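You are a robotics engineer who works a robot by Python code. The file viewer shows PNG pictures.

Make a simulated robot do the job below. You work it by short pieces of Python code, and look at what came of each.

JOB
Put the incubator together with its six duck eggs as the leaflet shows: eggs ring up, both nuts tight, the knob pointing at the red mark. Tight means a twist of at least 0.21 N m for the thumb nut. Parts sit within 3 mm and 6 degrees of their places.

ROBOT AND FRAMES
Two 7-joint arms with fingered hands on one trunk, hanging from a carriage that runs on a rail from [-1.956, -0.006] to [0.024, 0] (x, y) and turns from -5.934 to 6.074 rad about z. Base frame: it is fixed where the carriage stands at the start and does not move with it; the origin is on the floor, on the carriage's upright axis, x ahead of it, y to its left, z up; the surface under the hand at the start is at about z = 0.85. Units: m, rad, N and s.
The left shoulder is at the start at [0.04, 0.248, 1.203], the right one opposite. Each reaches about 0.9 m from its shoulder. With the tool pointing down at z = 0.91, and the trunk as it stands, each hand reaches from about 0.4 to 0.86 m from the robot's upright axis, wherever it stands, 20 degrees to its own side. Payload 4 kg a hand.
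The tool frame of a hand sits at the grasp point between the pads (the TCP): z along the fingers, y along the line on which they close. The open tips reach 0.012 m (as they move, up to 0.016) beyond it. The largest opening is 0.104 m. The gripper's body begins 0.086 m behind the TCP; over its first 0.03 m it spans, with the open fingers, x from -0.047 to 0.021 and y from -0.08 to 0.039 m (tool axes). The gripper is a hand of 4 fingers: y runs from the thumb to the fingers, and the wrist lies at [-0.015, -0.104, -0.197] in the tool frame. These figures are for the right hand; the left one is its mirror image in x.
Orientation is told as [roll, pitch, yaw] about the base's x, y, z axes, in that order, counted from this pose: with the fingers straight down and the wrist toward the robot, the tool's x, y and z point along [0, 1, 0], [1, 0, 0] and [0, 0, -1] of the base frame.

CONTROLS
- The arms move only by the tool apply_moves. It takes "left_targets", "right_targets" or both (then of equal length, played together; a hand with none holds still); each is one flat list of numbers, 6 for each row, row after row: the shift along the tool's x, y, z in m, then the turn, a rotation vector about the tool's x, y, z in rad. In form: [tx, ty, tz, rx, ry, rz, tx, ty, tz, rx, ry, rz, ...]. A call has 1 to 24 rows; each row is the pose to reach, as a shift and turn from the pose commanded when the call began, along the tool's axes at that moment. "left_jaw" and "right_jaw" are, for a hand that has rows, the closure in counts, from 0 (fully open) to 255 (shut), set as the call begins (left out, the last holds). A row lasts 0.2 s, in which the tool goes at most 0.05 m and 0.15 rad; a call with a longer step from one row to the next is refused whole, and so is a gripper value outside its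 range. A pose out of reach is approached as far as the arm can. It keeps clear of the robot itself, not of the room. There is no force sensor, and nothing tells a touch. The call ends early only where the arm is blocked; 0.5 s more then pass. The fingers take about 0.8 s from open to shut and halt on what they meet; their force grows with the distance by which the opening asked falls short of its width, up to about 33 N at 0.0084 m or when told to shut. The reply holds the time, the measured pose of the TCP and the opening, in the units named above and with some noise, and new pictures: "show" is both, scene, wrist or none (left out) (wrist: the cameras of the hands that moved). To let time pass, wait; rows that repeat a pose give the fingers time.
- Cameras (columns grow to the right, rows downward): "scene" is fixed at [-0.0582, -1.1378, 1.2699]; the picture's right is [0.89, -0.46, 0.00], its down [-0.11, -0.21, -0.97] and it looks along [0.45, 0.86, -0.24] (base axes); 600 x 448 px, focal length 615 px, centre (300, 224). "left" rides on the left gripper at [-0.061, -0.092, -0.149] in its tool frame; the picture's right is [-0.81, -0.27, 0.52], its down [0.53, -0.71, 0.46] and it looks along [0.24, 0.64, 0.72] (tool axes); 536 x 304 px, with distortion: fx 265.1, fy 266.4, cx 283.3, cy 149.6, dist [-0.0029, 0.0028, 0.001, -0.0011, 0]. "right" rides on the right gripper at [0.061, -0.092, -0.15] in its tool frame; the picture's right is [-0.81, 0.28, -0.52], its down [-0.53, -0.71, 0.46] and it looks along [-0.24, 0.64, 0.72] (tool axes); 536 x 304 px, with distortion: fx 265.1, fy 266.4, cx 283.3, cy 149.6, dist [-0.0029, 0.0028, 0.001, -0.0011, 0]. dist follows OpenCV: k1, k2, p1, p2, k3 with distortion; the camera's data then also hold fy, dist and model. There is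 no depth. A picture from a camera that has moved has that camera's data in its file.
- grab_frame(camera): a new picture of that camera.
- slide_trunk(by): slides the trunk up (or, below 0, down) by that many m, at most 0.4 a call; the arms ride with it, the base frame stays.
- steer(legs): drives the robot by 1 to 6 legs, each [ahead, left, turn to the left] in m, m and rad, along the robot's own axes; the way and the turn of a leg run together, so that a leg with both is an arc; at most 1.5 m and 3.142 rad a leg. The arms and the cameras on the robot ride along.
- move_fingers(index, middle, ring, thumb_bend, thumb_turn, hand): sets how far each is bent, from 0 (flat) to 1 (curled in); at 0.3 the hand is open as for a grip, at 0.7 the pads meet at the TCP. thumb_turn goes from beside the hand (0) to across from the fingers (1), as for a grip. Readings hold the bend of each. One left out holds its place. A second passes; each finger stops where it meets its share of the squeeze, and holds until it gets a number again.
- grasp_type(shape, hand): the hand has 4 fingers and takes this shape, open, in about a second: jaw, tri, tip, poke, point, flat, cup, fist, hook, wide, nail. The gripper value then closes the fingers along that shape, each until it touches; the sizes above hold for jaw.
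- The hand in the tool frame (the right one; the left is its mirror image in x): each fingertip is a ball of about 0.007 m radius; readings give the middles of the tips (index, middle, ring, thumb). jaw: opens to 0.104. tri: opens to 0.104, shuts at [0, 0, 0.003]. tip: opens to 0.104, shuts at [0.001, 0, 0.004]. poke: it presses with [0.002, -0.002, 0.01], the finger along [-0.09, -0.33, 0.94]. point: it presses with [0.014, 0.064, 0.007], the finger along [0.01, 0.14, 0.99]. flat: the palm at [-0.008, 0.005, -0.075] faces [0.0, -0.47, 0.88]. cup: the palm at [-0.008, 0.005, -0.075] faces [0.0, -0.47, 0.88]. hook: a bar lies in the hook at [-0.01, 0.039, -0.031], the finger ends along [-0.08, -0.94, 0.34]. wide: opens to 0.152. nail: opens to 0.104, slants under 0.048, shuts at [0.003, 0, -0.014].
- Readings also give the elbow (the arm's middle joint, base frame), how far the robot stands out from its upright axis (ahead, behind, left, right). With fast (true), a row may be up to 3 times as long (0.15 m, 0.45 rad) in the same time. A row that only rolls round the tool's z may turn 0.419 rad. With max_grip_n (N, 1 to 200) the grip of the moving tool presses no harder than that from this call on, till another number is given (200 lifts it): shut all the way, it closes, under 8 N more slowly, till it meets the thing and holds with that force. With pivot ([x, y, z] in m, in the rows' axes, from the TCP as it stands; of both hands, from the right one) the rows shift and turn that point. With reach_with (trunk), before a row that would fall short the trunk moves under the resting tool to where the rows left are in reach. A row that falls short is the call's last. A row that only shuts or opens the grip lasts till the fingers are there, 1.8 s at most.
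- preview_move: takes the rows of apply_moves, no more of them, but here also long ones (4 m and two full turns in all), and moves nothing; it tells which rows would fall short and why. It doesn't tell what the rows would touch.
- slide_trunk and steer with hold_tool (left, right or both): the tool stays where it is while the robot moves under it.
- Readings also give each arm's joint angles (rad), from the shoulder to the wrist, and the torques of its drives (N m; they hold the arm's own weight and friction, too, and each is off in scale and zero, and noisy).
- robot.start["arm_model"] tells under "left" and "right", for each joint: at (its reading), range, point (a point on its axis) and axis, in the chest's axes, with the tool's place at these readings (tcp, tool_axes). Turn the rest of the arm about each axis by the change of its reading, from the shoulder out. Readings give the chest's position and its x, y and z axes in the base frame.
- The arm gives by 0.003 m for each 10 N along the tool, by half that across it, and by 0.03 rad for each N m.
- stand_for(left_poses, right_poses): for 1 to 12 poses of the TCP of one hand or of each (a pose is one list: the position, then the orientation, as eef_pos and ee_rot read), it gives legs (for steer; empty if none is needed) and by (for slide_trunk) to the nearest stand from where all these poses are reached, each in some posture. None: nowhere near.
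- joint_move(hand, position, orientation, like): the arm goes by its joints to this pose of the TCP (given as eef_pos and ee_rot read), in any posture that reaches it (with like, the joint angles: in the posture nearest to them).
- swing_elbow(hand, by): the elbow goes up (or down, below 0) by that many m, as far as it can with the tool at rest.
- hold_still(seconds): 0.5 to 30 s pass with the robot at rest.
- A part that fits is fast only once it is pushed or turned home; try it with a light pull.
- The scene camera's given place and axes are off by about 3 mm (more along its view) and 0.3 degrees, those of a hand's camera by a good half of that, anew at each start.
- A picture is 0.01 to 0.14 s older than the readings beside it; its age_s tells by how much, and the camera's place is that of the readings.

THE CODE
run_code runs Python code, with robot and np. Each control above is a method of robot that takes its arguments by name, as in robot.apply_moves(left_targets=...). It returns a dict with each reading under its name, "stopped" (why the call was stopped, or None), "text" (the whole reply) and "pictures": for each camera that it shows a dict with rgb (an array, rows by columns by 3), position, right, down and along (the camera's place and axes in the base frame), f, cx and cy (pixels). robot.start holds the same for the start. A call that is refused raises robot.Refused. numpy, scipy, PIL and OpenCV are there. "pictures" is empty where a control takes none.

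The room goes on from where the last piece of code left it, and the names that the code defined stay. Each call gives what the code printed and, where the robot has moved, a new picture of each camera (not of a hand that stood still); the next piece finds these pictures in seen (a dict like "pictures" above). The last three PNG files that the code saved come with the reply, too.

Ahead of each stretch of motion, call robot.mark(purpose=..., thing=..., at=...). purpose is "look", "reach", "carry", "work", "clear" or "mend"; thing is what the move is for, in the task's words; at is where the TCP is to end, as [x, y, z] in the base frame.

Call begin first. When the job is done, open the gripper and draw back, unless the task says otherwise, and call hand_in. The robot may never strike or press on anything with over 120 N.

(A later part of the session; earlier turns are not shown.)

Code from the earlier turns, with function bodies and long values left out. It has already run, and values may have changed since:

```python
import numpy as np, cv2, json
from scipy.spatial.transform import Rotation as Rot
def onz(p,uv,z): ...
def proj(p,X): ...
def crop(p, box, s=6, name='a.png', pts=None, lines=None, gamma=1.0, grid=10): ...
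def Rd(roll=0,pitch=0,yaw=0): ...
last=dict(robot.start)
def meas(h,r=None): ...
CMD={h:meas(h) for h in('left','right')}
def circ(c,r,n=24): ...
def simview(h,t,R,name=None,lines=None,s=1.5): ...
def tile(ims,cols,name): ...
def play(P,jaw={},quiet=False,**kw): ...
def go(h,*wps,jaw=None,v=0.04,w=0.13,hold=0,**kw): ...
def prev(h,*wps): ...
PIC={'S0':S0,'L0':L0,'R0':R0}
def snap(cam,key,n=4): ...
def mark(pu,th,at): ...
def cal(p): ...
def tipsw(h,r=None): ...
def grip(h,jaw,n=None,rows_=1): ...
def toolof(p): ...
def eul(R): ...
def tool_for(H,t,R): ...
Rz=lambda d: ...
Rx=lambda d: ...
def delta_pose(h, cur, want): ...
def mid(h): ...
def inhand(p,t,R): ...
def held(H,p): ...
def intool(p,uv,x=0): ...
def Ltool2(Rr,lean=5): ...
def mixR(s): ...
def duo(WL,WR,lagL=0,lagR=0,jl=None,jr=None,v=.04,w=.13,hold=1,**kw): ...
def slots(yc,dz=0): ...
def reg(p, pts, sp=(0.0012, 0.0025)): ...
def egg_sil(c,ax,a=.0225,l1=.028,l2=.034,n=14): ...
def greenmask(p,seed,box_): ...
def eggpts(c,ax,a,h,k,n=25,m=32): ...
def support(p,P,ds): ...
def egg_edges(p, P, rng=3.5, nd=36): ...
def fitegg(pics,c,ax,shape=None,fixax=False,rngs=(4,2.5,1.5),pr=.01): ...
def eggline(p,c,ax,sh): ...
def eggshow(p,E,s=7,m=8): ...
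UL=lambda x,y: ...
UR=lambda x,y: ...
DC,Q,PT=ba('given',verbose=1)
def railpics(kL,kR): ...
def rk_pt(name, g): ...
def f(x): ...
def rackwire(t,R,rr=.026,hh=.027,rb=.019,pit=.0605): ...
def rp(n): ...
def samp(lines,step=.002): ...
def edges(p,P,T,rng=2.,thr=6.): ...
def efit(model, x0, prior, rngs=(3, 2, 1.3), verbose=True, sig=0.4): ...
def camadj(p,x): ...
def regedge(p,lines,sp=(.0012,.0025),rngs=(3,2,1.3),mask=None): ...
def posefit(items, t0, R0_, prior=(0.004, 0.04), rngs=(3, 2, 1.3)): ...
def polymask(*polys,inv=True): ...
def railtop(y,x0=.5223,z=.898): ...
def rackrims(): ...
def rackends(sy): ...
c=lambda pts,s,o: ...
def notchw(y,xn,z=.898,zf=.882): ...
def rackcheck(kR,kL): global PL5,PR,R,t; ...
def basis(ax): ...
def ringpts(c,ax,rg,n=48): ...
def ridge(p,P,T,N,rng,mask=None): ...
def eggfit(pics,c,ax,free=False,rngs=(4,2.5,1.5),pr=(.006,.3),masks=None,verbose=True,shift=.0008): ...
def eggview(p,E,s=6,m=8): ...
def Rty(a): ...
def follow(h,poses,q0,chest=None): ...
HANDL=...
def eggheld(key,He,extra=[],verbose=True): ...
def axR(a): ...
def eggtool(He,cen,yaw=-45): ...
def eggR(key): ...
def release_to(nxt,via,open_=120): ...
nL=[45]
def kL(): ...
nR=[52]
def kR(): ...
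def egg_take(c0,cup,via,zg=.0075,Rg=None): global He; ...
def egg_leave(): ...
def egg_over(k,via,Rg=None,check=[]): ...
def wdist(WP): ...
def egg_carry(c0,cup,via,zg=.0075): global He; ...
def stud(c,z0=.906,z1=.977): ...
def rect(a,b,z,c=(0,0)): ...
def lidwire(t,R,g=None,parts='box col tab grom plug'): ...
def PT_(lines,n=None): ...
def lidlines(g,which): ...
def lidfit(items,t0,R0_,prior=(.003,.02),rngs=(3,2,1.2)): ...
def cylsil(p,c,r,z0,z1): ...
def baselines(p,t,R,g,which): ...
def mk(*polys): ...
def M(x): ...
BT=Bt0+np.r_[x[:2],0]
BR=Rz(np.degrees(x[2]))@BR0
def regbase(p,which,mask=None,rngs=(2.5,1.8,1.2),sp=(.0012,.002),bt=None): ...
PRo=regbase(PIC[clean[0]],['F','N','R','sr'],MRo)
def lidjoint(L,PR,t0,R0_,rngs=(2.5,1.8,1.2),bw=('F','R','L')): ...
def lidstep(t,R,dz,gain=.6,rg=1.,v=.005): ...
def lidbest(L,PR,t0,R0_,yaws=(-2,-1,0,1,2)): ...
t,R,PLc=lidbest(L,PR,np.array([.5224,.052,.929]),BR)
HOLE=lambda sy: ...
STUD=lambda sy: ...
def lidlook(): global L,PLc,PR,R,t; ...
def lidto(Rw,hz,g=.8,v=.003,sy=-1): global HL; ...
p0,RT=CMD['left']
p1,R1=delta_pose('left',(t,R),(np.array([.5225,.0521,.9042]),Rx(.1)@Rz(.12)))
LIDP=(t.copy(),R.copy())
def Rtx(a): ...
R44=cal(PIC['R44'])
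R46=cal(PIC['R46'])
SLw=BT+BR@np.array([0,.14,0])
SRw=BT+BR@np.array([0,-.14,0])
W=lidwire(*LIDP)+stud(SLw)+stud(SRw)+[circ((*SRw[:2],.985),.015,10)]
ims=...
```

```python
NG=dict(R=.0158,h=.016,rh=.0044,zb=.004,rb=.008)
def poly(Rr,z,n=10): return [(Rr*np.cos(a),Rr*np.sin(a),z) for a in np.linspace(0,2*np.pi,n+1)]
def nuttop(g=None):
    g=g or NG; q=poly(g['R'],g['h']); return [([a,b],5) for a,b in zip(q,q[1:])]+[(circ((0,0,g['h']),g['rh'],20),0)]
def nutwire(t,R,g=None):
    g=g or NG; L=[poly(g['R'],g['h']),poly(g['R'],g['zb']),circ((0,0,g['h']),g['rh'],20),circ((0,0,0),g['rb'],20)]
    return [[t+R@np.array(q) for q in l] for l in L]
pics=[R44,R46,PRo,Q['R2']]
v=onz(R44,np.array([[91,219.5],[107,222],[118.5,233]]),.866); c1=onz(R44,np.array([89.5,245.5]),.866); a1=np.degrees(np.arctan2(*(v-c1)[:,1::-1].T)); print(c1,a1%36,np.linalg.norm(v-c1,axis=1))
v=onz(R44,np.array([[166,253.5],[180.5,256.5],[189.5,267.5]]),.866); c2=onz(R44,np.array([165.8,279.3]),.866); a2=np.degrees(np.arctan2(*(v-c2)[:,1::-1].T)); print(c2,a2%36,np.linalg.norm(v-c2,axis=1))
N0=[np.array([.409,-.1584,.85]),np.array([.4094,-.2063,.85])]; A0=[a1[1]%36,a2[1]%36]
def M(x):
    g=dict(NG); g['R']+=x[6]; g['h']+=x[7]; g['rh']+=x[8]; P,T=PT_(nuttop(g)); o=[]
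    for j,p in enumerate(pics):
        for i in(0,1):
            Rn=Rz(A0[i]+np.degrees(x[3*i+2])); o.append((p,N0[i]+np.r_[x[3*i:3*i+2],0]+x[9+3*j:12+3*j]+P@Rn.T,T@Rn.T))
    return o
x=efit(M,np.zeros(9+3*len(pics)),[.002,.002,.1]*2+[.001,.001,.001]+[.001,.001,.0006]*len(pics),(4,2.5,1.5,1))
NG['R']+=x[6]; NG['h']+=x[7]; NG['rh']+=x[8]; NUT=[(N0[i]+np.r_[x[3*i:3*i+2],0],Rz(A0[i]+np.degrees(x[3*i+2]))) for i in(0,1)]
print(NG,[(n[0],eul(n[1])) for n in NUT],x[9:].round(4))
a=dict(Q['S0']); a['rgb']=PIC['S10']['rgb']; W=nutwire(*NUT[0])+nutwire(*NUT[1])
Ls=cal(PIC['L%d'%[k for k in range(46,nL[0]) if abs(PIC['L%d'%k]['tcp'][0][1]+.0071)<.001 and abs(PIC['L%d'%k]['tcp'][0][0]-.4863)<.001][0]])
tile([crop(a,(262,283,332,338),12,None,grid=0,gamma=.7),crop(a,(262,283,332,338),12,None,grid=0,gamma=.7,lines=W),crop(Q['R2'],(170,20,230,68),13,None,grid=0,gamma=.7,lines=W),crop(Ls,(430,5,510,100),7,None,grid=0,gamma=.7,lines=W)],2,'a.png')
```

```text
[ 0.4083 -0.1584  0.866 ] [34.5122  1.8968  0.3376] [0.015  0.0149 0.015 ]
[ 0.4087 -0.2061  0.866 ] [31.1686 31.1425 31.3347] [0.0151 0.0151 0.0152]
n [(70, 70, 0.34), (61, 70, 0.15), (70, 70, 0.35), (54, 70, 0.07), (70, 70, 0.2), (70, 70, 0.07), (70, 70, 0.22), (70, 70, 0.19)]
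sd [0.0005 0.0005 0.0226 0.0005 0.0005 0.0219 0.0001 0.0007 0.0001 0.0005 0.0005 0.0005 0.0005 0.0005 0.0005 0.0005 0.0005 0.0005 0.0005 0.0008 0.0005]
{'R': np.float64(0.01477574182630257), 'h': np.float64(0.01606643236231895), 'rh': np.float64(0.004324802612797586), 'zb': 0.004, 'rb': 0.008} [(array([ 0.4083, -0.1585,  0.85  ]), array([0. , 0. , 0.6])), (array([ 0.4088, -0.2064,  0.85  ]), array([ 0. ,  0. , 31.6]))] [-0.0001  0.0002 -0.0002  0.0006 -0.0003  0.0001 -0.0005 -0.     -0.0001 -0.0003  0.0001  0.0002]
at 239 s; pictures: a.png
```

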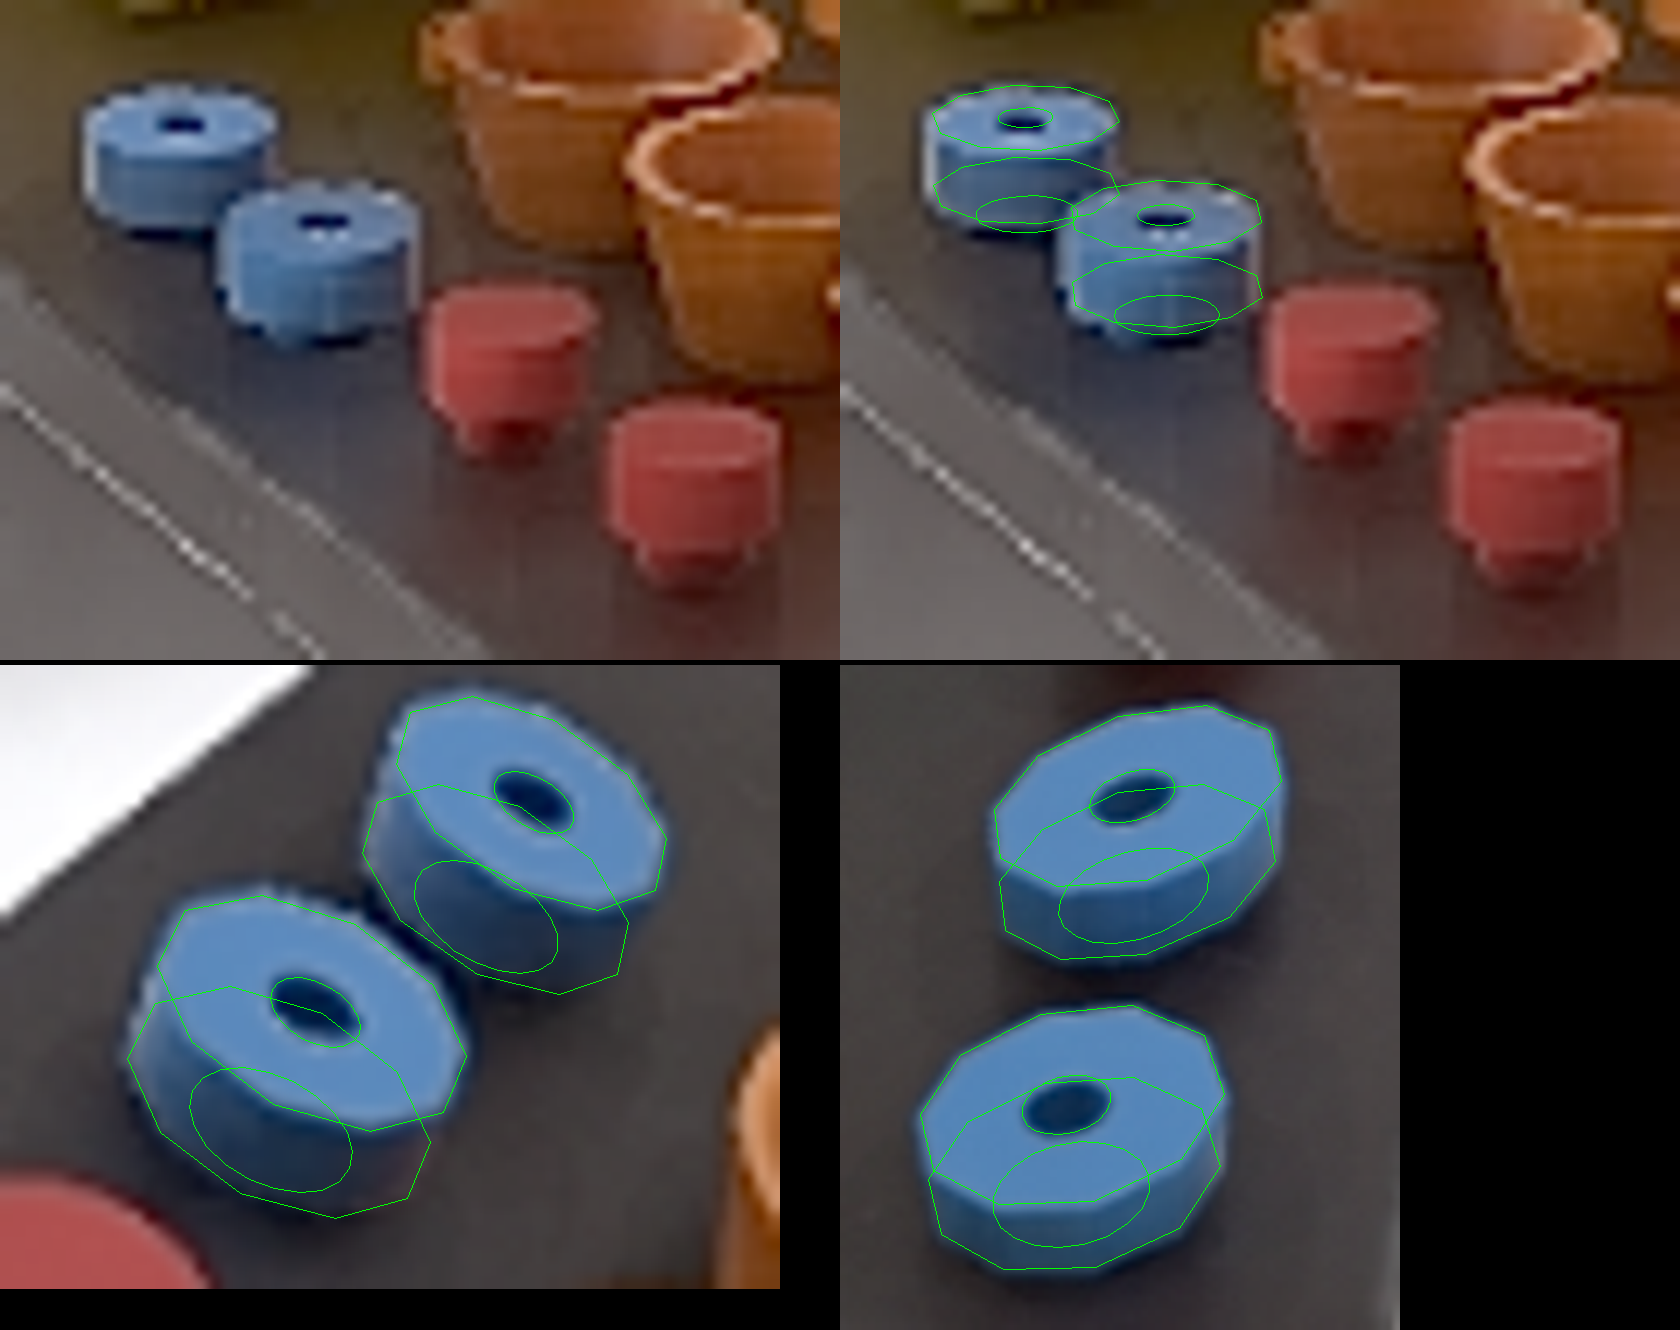

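```python
p0,RT=CMD['left']; RLo=Rd(0,0,-28)@Rtx(-20); pLo=np.array([0.51,0.155,1.04])
mark('clear','lid',pLo)
play({'left':[(p0,RT),(p0+np.array([0,0,.003]),RT),(p0+np.array([0,0,.02]),RT)]},{'left':92},quiet=True)
n1=NUT[0][0]; RN=Rd(0,0,54.6); mark('reach','thumb nut',n1+(0,0,.0138))
r=duo([(p0+np.array([0,0.01,.05]),RT),(pLo,RLo)],[((0.42,-0.168,0.95),RN),(n1+(0,0,.045),RN)],jr=171,hold=2)
print(tipsw('right').round(4))
def nutfit(items,t0,R0_,prior=(.003,np.array([.02,.02,.15])),rngs=(4,2.5,1.3)):
    S=[]
    for p,m in items:
        P,T=PT_(nuttop()); k=np.ones(len(P),bool) if m is None else m(proj(p,t0+P@R0_.T)); S.append((p,P[k],T[k]))
    def M(x):
        R=Rot.from_rotvec(x[3:]).as_matrix()@R0_; return [(p,t0+x[:3]+P@R.T,T@R.T) for p,P,T in S]
    x=efit(M,np.zeros(6),np.r_[np.ones(3)*prior[0],np.ones(3)*prior[1]],rngs); return t0+x[:3],Rot.from_rotvec(x[3:]).as_matrix()@R0_
Rr=snap('right',kR(),4); P=cal(Rr)
t,R=nutfit([(P,None)],*NUT[0],prior=(np.array([.003,.003,.0003]),np.array([.001,.001,.1]))); print(t,eul(R),'tool',toolof(P)[0])
crop(P,(180,140,340,290),7,'a.png',grid=10,lines=nutwire(t,R))
L=snap('left',kL(),6); PLo=regbase(L,['F','N','R'],polymask(HANDL)); W=lidwire(*LIDP)+stud(SLw)+stud(SRw)
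crop(PLo,(300,0,536,200),6,'b.png',grid=0,lines=W)
```

```text
left t=242.6 pos [0.51   0.1541 1.0412] rpy [ -0.3 -20.  -28.1] err mm [ 0.  -0.9  1.2] deg [-0.2  0.1 -0.2] w 0.0677 q [0.63, 0.98, -0.59, 2.31, 0.79, -1.09, 0.55]
right t=242.6 pos [ 0.4086 -0.1577  0.8933] rpy [ 0.1 -0.2 54.5] err mm [ 0.3  0.8 -1.7] deg [ 0.2 -0.1 -0.1] w 0.0347 q [0.89, 1.2, -1.21, 2.28, 1.14, -0.86, 0.12]
[[ 0.4153 -0.1325  0.889 ]
 [ 0.4305 -0.1435  0.8896]
 [ 0.4247 -0.1782  0.9487]
 [ 0.395  -0.178   0.8899]]
n [(66, 70, 0.22)]
sd [0.0002 0.0002 0.0003 0.001  0.001  0.0487]
[ 0.4088 -0.1576  0.8501] [ 0. -0.  1.] tool [ 0.4098 -0.1565  0.8923]
n [(143, 264, 0.16)]
sd [0.0007 0.0006 0.0004 0.0016 0.0016 0.0015]
reg [ 0.4 -1.1 -0.4  0.9  1.1  0.1]
at 243 s; pictures: scene, right, left, a.png, b.png
```

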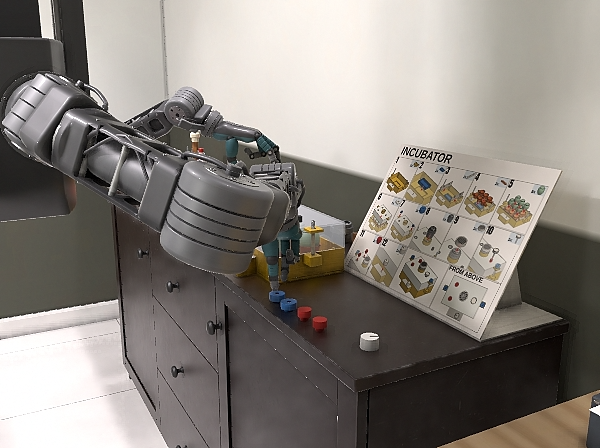

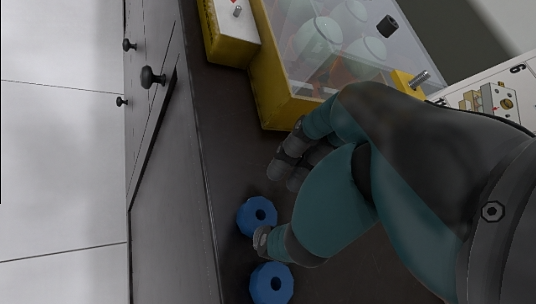

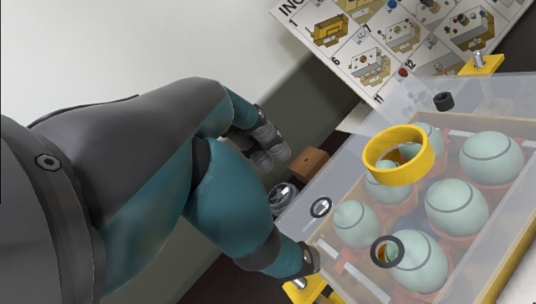

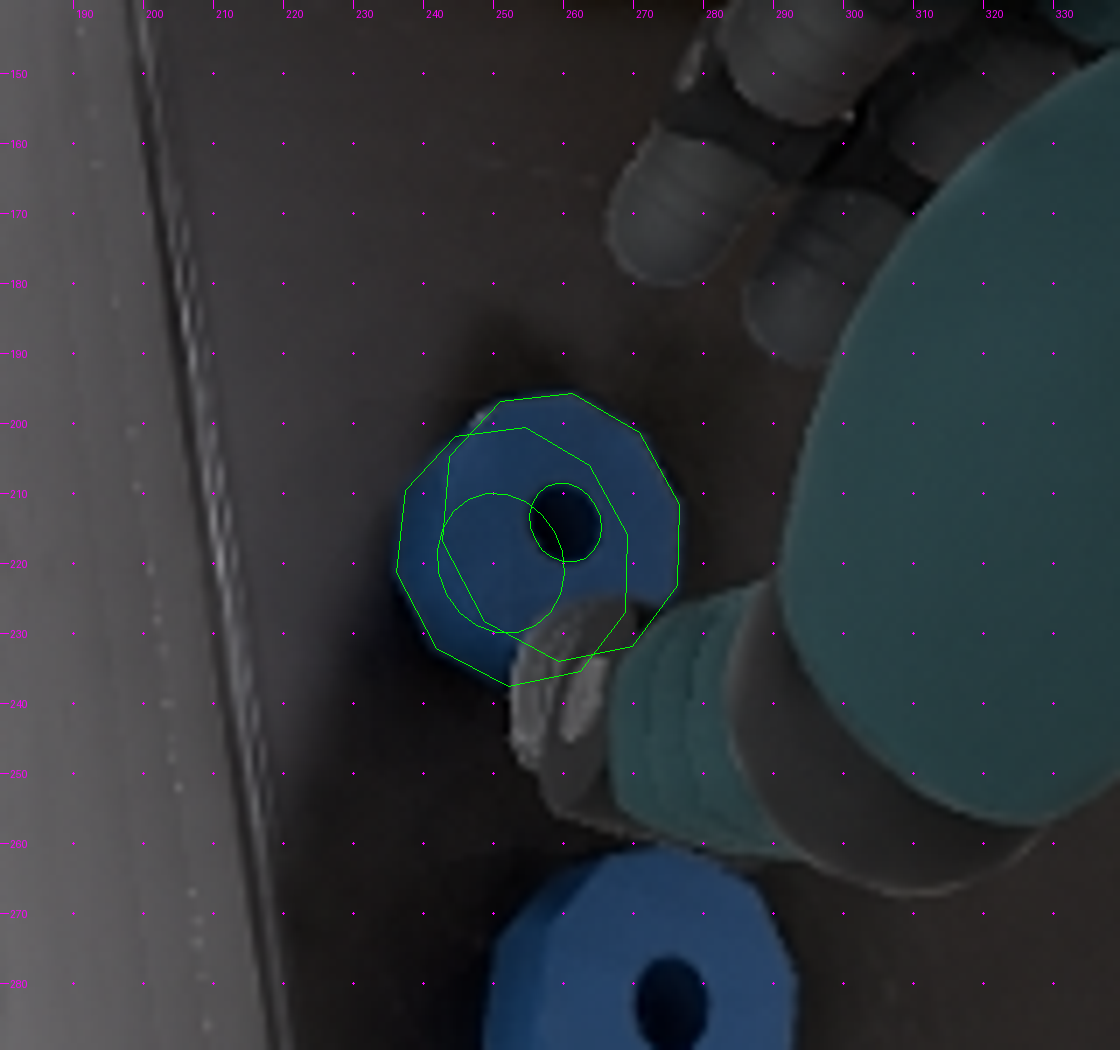

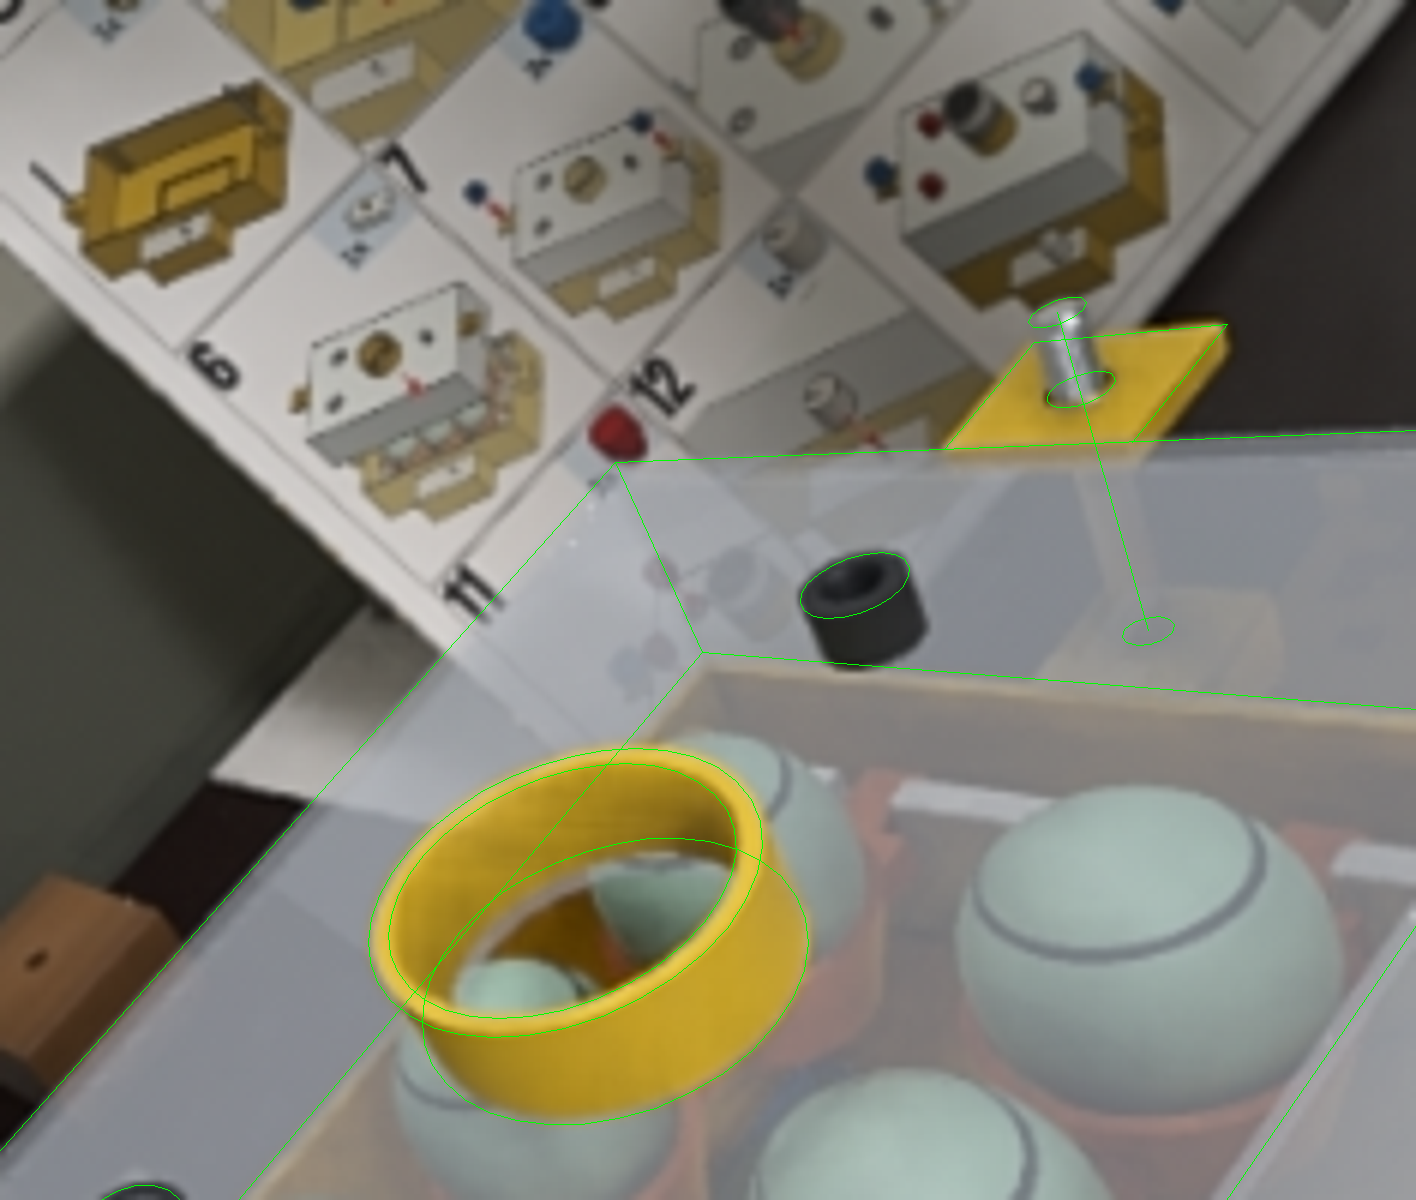

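```python
import inspect
pr=snap('right',kR()); pl=snap('left',kL()); ps=snap('scene','Sn1')
print(nR,nL)
crop(cal(pr),(0,0,536,304),3,'a.png',lines=nutwire(*NUT[0])+nutwire(*NUT[1]),grid=50)
P=dict(PLo); P['rgb']=pl['rgb']
crop(P,(0,0,536,304),3,'b.png',grid=50)
crop(ps,(0,0,600,448),2.5,'c.png',grid=50)
```

```text
[78] [85]
at 243 s; pictures: a.png, b.png, c.png
```

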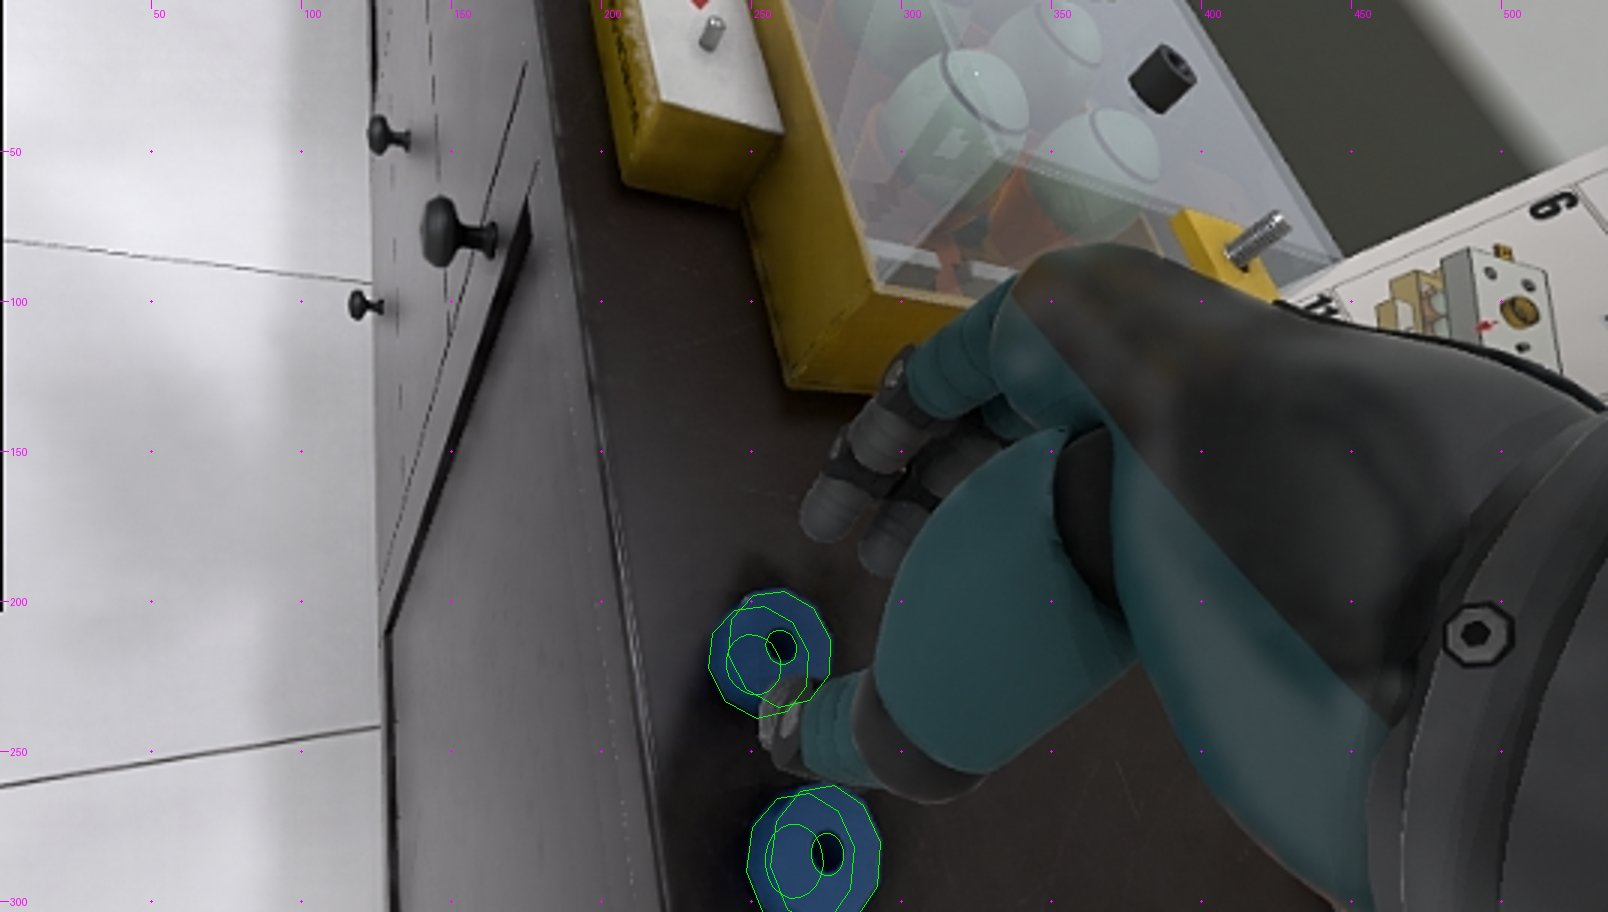

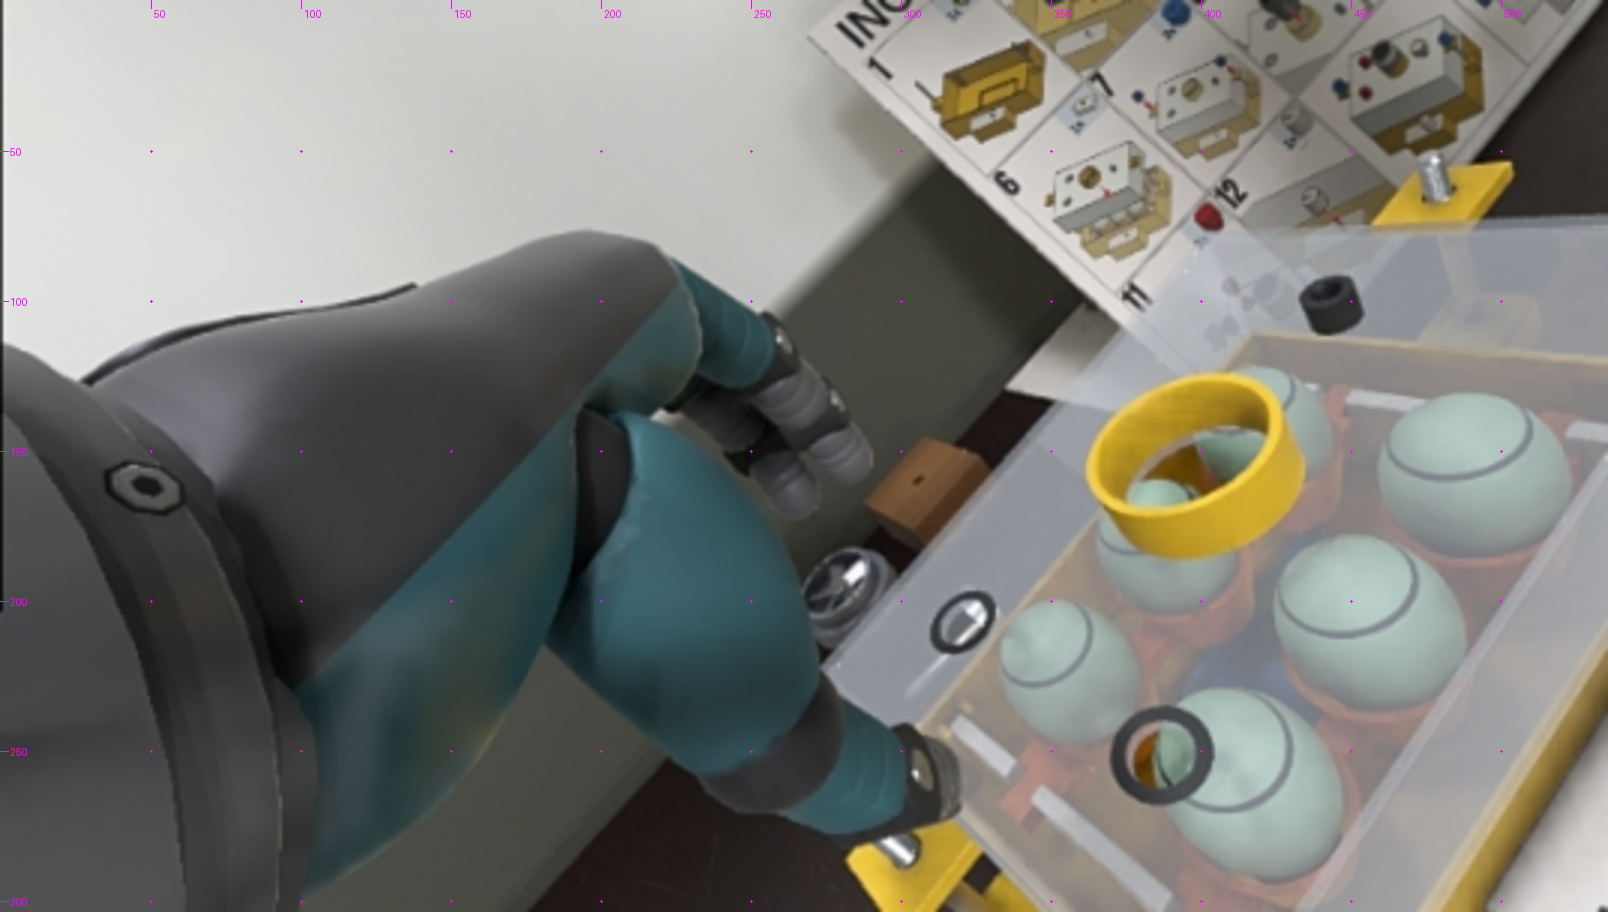

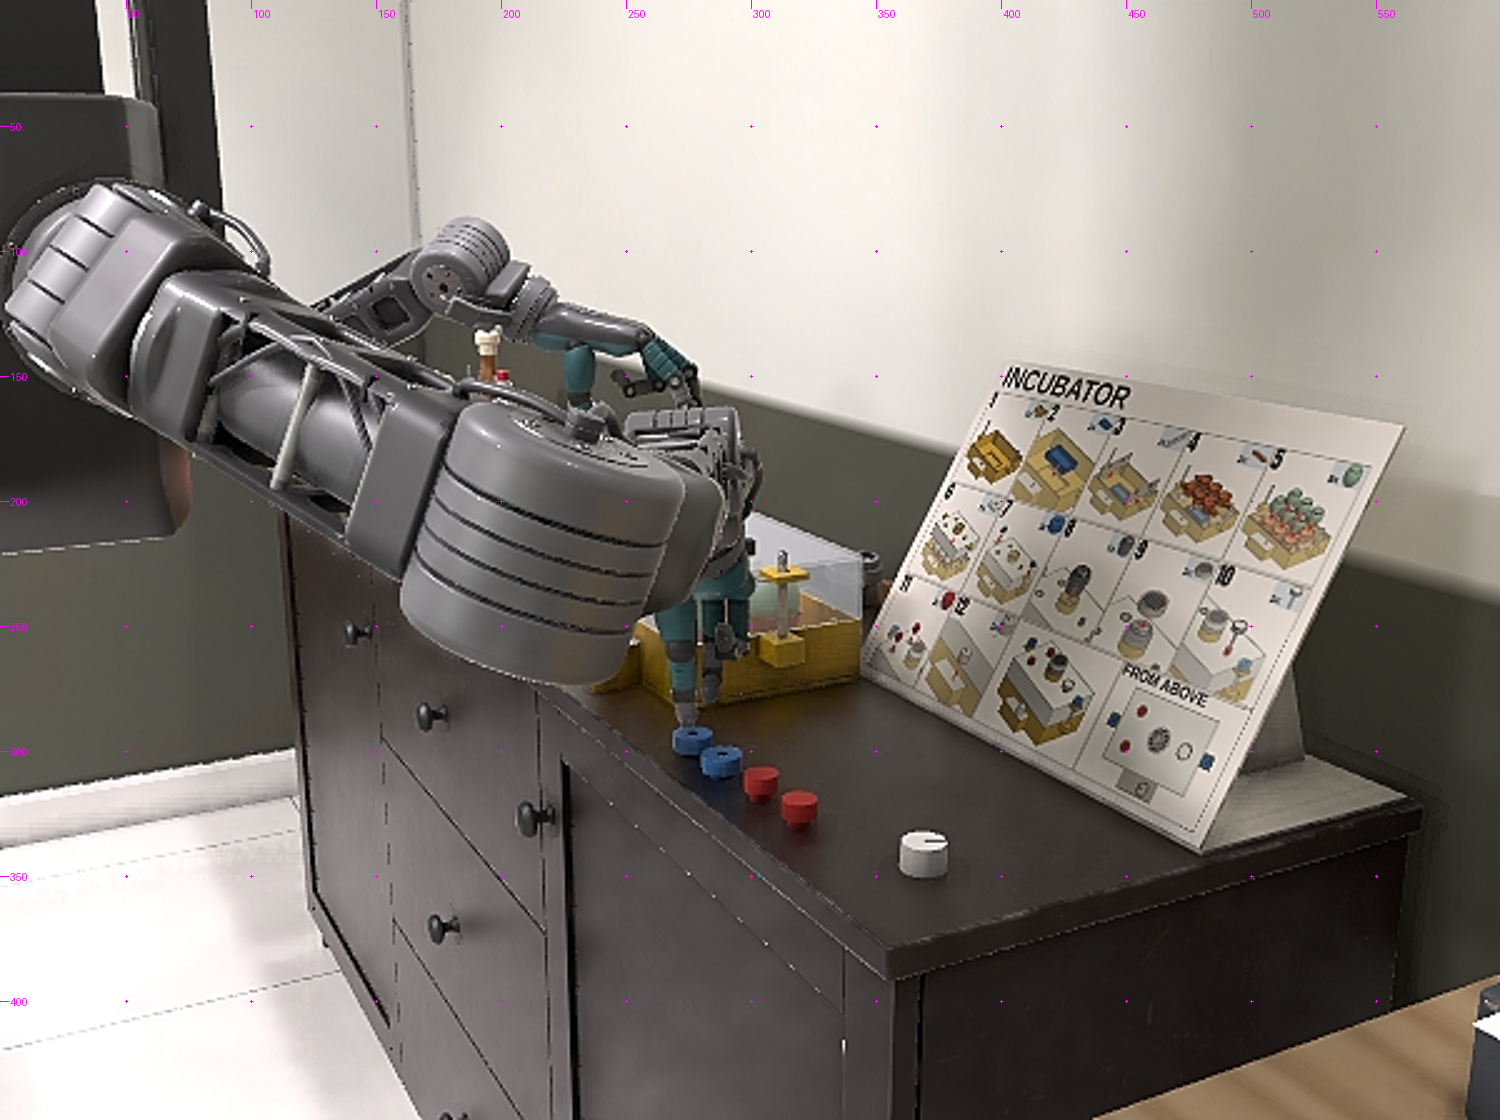

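```python
p=cal(pr)
m=polymask([(250,224),(300,215),(300,260),(250,260)])
t,R=nutfit([(p,m)],*NUT[0],prior=(.003,np.array([.002,.002,.1])))
tt,RT=toolof(p); print(t,eul(R),tt,eul(RT),CMD['right'][0],meas('right')[0])
# point on nut axis for z fixed by table
d=t+R@np.array([0,0,.016]); print(d, onz(p,proj(p,d[None])[0],.866))
print(tipsw('right'))
print(last['right_fingertips'])
```

```text
n [(50, 54, 0.13)]
sd [0.0009 0.0004 0.0015 0.002  0.002  0.0503]
[ 0.4078 -0.1579  0.8517] [-0.  -0.   0.9] [ 0.4098 -0.1565  0.8923] [179.8   0.  144.6] [ 0.4083 -0.1585  0.895 ] [ 0.4086 -0.1577  0.8933]
[ 0.4078 -0.1579  0.8677] [ 0.4088 -0.1576  0.866 ]
[[ 0.4153 -0.1325  0.889 ]
 [ 0.4305 -0.1435  0.8896]
 [ 0.4247 -0.1782  0.9487]
 [ 0.395  -0.178   0.8899]]
[[0.0091, 0.0244, 0.0044], [-0.0096, 0.0243, 0.0038], [-0.0249, -0.0072, -0.0554], [-0.0007, -0.0244, 0.0033]]
at 243 s; pictures: none, as the robot has not moved
```

```python
mark('reach','thumb nut',(0.4077,-0.1592,0.8655))
go('right',((0.4077,-0.1592,0.8655),RN),v=.012,hold=1)
grip('right',255,12)
pr=snap('right',kR()); p=cal(pr)
print(tipsw('right'))
t,R=nutfit([(p,polymask([(250,224),(300,215),(300,260),(250,260)]))],*NUT[0],prior=(.002,np.array([.01,.01,.1])))
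print(t,eul(R))
crop(p,(220,130,360,280),7,'a.png',lines=nutwire(t,R))
```

```text
right t=243.8 pos [ 0.4078 -0.1583  0.8652] rpy [ 0.1 -0.2 54.5] err mm [ 0.1  0.9 -0.3] deg [ 0.2 -0.1 -0.1] w 0.035 q [0.84, 1.19, -1.24, 2.24, 1.08, -0.81, 0.11]
right t=244.9 pos [ 0.4078 -0.158   0.8656] rpy [ 0.1 -0.2 54.5] err mm [0.1 1.2 0.1] deg [ 0.2 -0.1 -0.1] w 0.0218 q [0.84, 1.19, -1.23, 2.25, 1.08, -0.82, 0.11]
tips [[0.0085, 0.0167, 0.0046], [-0.0089, 0.018, 0.0044], [-0.0251, -0.0075, -0.0573], [-0.0005, -0.0198, 0.0031]] [0.62, 0.62, 0.96, 0.61, 1.0]
[[ 0.4106 -0.1395  0.8611]
 [ 0.4255 -0.1485  0.8612]
 [ 0.4238 -0.1788  0.9229]
 [ 0.3967 -0.1744  0.8624]]
n [(54, 61, 0.24)]
sd [0.0008 0.0004 0.0012 0.0096 0.0093 0.0516]
[ 0.4088 -0.1589  0.8502] [-0.  -0.1  0.6]
at 245 s; pictures: scene, right, a.png
```

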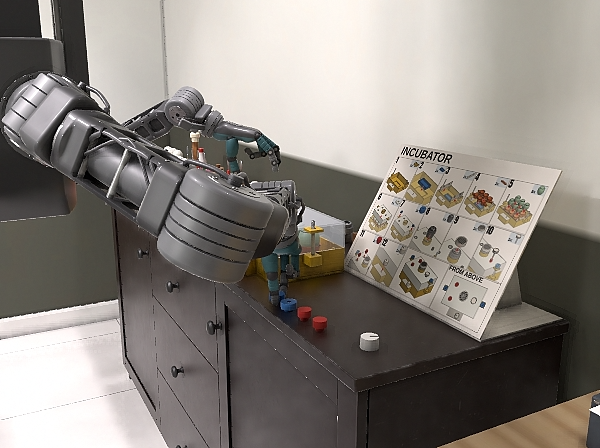

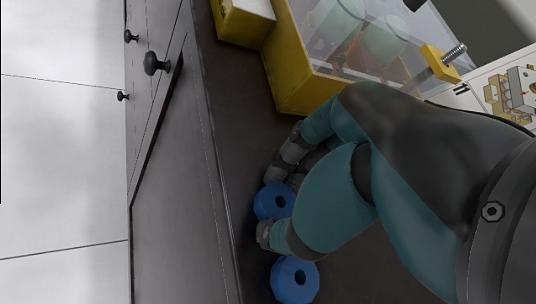

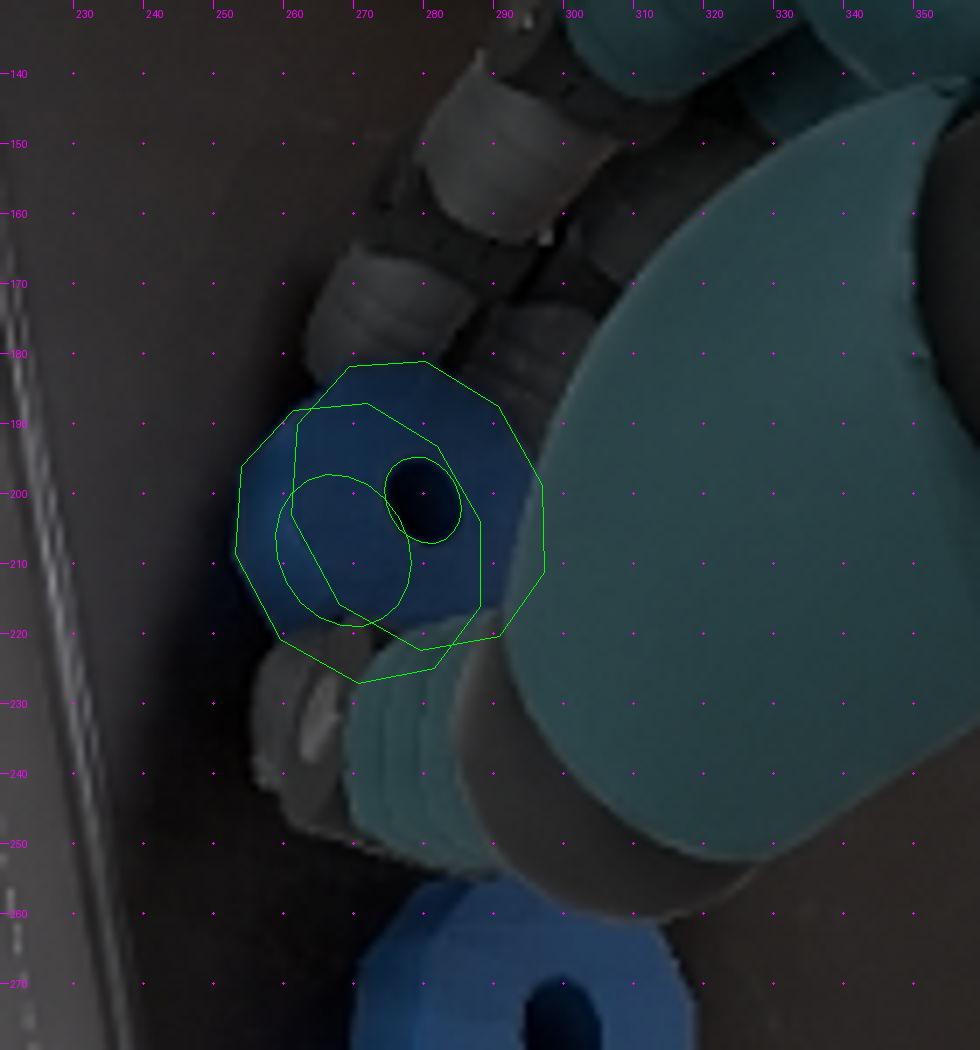

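```python
HN=inhand(p,t,R); print(HN[0],eul(HN[1]))
S=np.array([.523,-.0879,0])
W=[((0.412,-0.159,0.90),RN),((0.475,-0.14,0.997),Rd(0,0,44)),((0.523,-0.0879,1.003),Rd(0,0,35))]
prev('right',*W)
prev('right',*(W+[((0.523,-0.0879,0.988),Rd(0,0,y)) for y in (35,0,-30,-50,-60,-70,-80,-90)]))
prev('right',*(W+[((0.523,-0.0879,0.988),Rd(0,0,y)) for y in (35,70,100,120,130,140,150,160)]))
print([(j['range']) for j in robot.start['arm_model']['right']['joints']] if 'joints' in robot.start['arm_model']['right'] else robot.start['arm_model']['right'])
```

```text
[ 0.0002 -0.0006  0.0134] [179.8   0.  143.9]
every row is in reach
right fingertips at the last pose, as now bent (base frame): [[0.532, -0.071, 0.999], [0.543, -0.085, 0.999], [0.532, -0.112, 1.06], [0.507, -0.099, 1.0]]
every row is in reach
right fingertips at the last pose, as now bent (base frame): [[0.532, -0.105, 0.984], [0.514, -0.106, 0.984], [0.498, -0.081, 1.045], [0.523, -0.068, 0.985]]
every row is in reach
right fingertips at the last pose, as now bent (base frame): [[0.504, -0.091, 0.984], [0.509, -0.073, 0.984], [0.538, -0.067, 1.045], [0.542, -0.095, 0.985]]
{'at': [1.79333, 0.46199, -1.37741, 1.4652, -1.94482, 1.52769, -2.16718], 'range': [[-1.15192, 2.96706], [-0.40143, 2.56563], [-2.56563, 2.56563], [0.03491, 2.51327], [-2.86234, 2.86234], [-2.00713, 2.00713], [-3.00197, 3.00197]], 'point': [[0.04, -0.1765, 0.0], [0.04, -0.2483, 0.0], [0.125, -0.2917, 0.0193], [0.3351, -0.3659, 0.0729], [0.4139, -0.2894, 0.1121], [0.5272, -0.0918, 0.1846], [0.5603, -0.0918, 0.1407]], 'axis': [[0.0, -1.0, 0.0], [0.2207, 0.0, -0.9753], [0.8731, -0.4458, 0.1976], [-0.3002, -0.1721, 0.9382], [0.4741, 0.8266, 0.3033], [-0.6608, 0.5617, -0.4978], [0.6017, 0.0001, -0.7987]], 'slides': [False, False, False, False, False, False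, False], 'tcp': [0.6316, -0.0768, -0.0126], 'tool_axes': [[-0.0001, 1.0, 0.0001], [1.0, 0.0001, -0.0001], [-0.0001, 0.0001, -1.0]]}
at 245 s; pictures: scene
```

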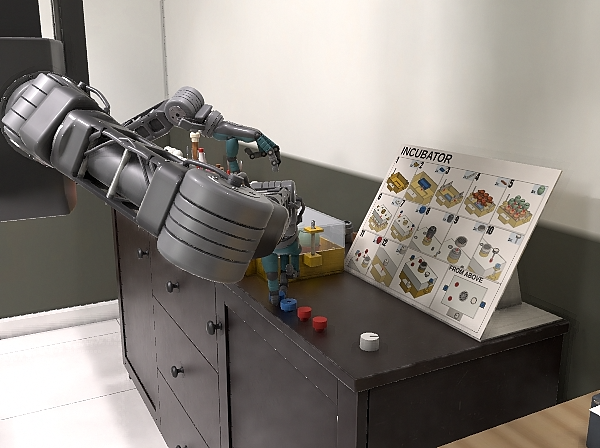

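```python
RP=Rd(0,0,35)
tp,_=tool_for(HN,(0.523,-0.0879,0.9845),RP@HN[1]); print(tp)
mark('carry','thumb nut',(tp[0],tp[1],0.988))
go('right',((0.412,-0.159,0.90),RN),((0.475,-0.14,0.997),Rd(0,0,44)),((0.51,-0.1,1.004),Rd(0,0,37)),(tp+[0,0,.002],RP),v=.03,hold=3)
pr=snap('right',kR()); pl=snap('left',kL()); ps=snap('scene','Sn2')
p=cal(pr); P=dict(PLo); P['rgb']=pl['rgb']
t,R=held(HN,p); print(t,eul(R))
crop(p,(0,0,536,304),3,'a.png',lines=nutwire(t,R)+lidwire(*LIDP),grid=50)
crop(P,(420,0,536,90),12,'b.png',lines=nutwire(t,R)+stud(SRw))
```

```text
[ 0.5236 -0.0877  0.9979]
right t=247.5 pos [ 0.5237 -0.088   0.9978] rpy [-0.2  0.  35. ] err mm [ 0.1 -0.3 -2.1] deg [-0.1 -0.1 -0. ] w 0.0195 q [1.17, 0.78, -1.14, 2.0, 1.04, -1.25, 0.54]
[ 0.5259 -0.0871  0.9841] [ -0.3  -0.1 -19.1]
at 248 s; pictures: scene, right, a.png, b.png
```

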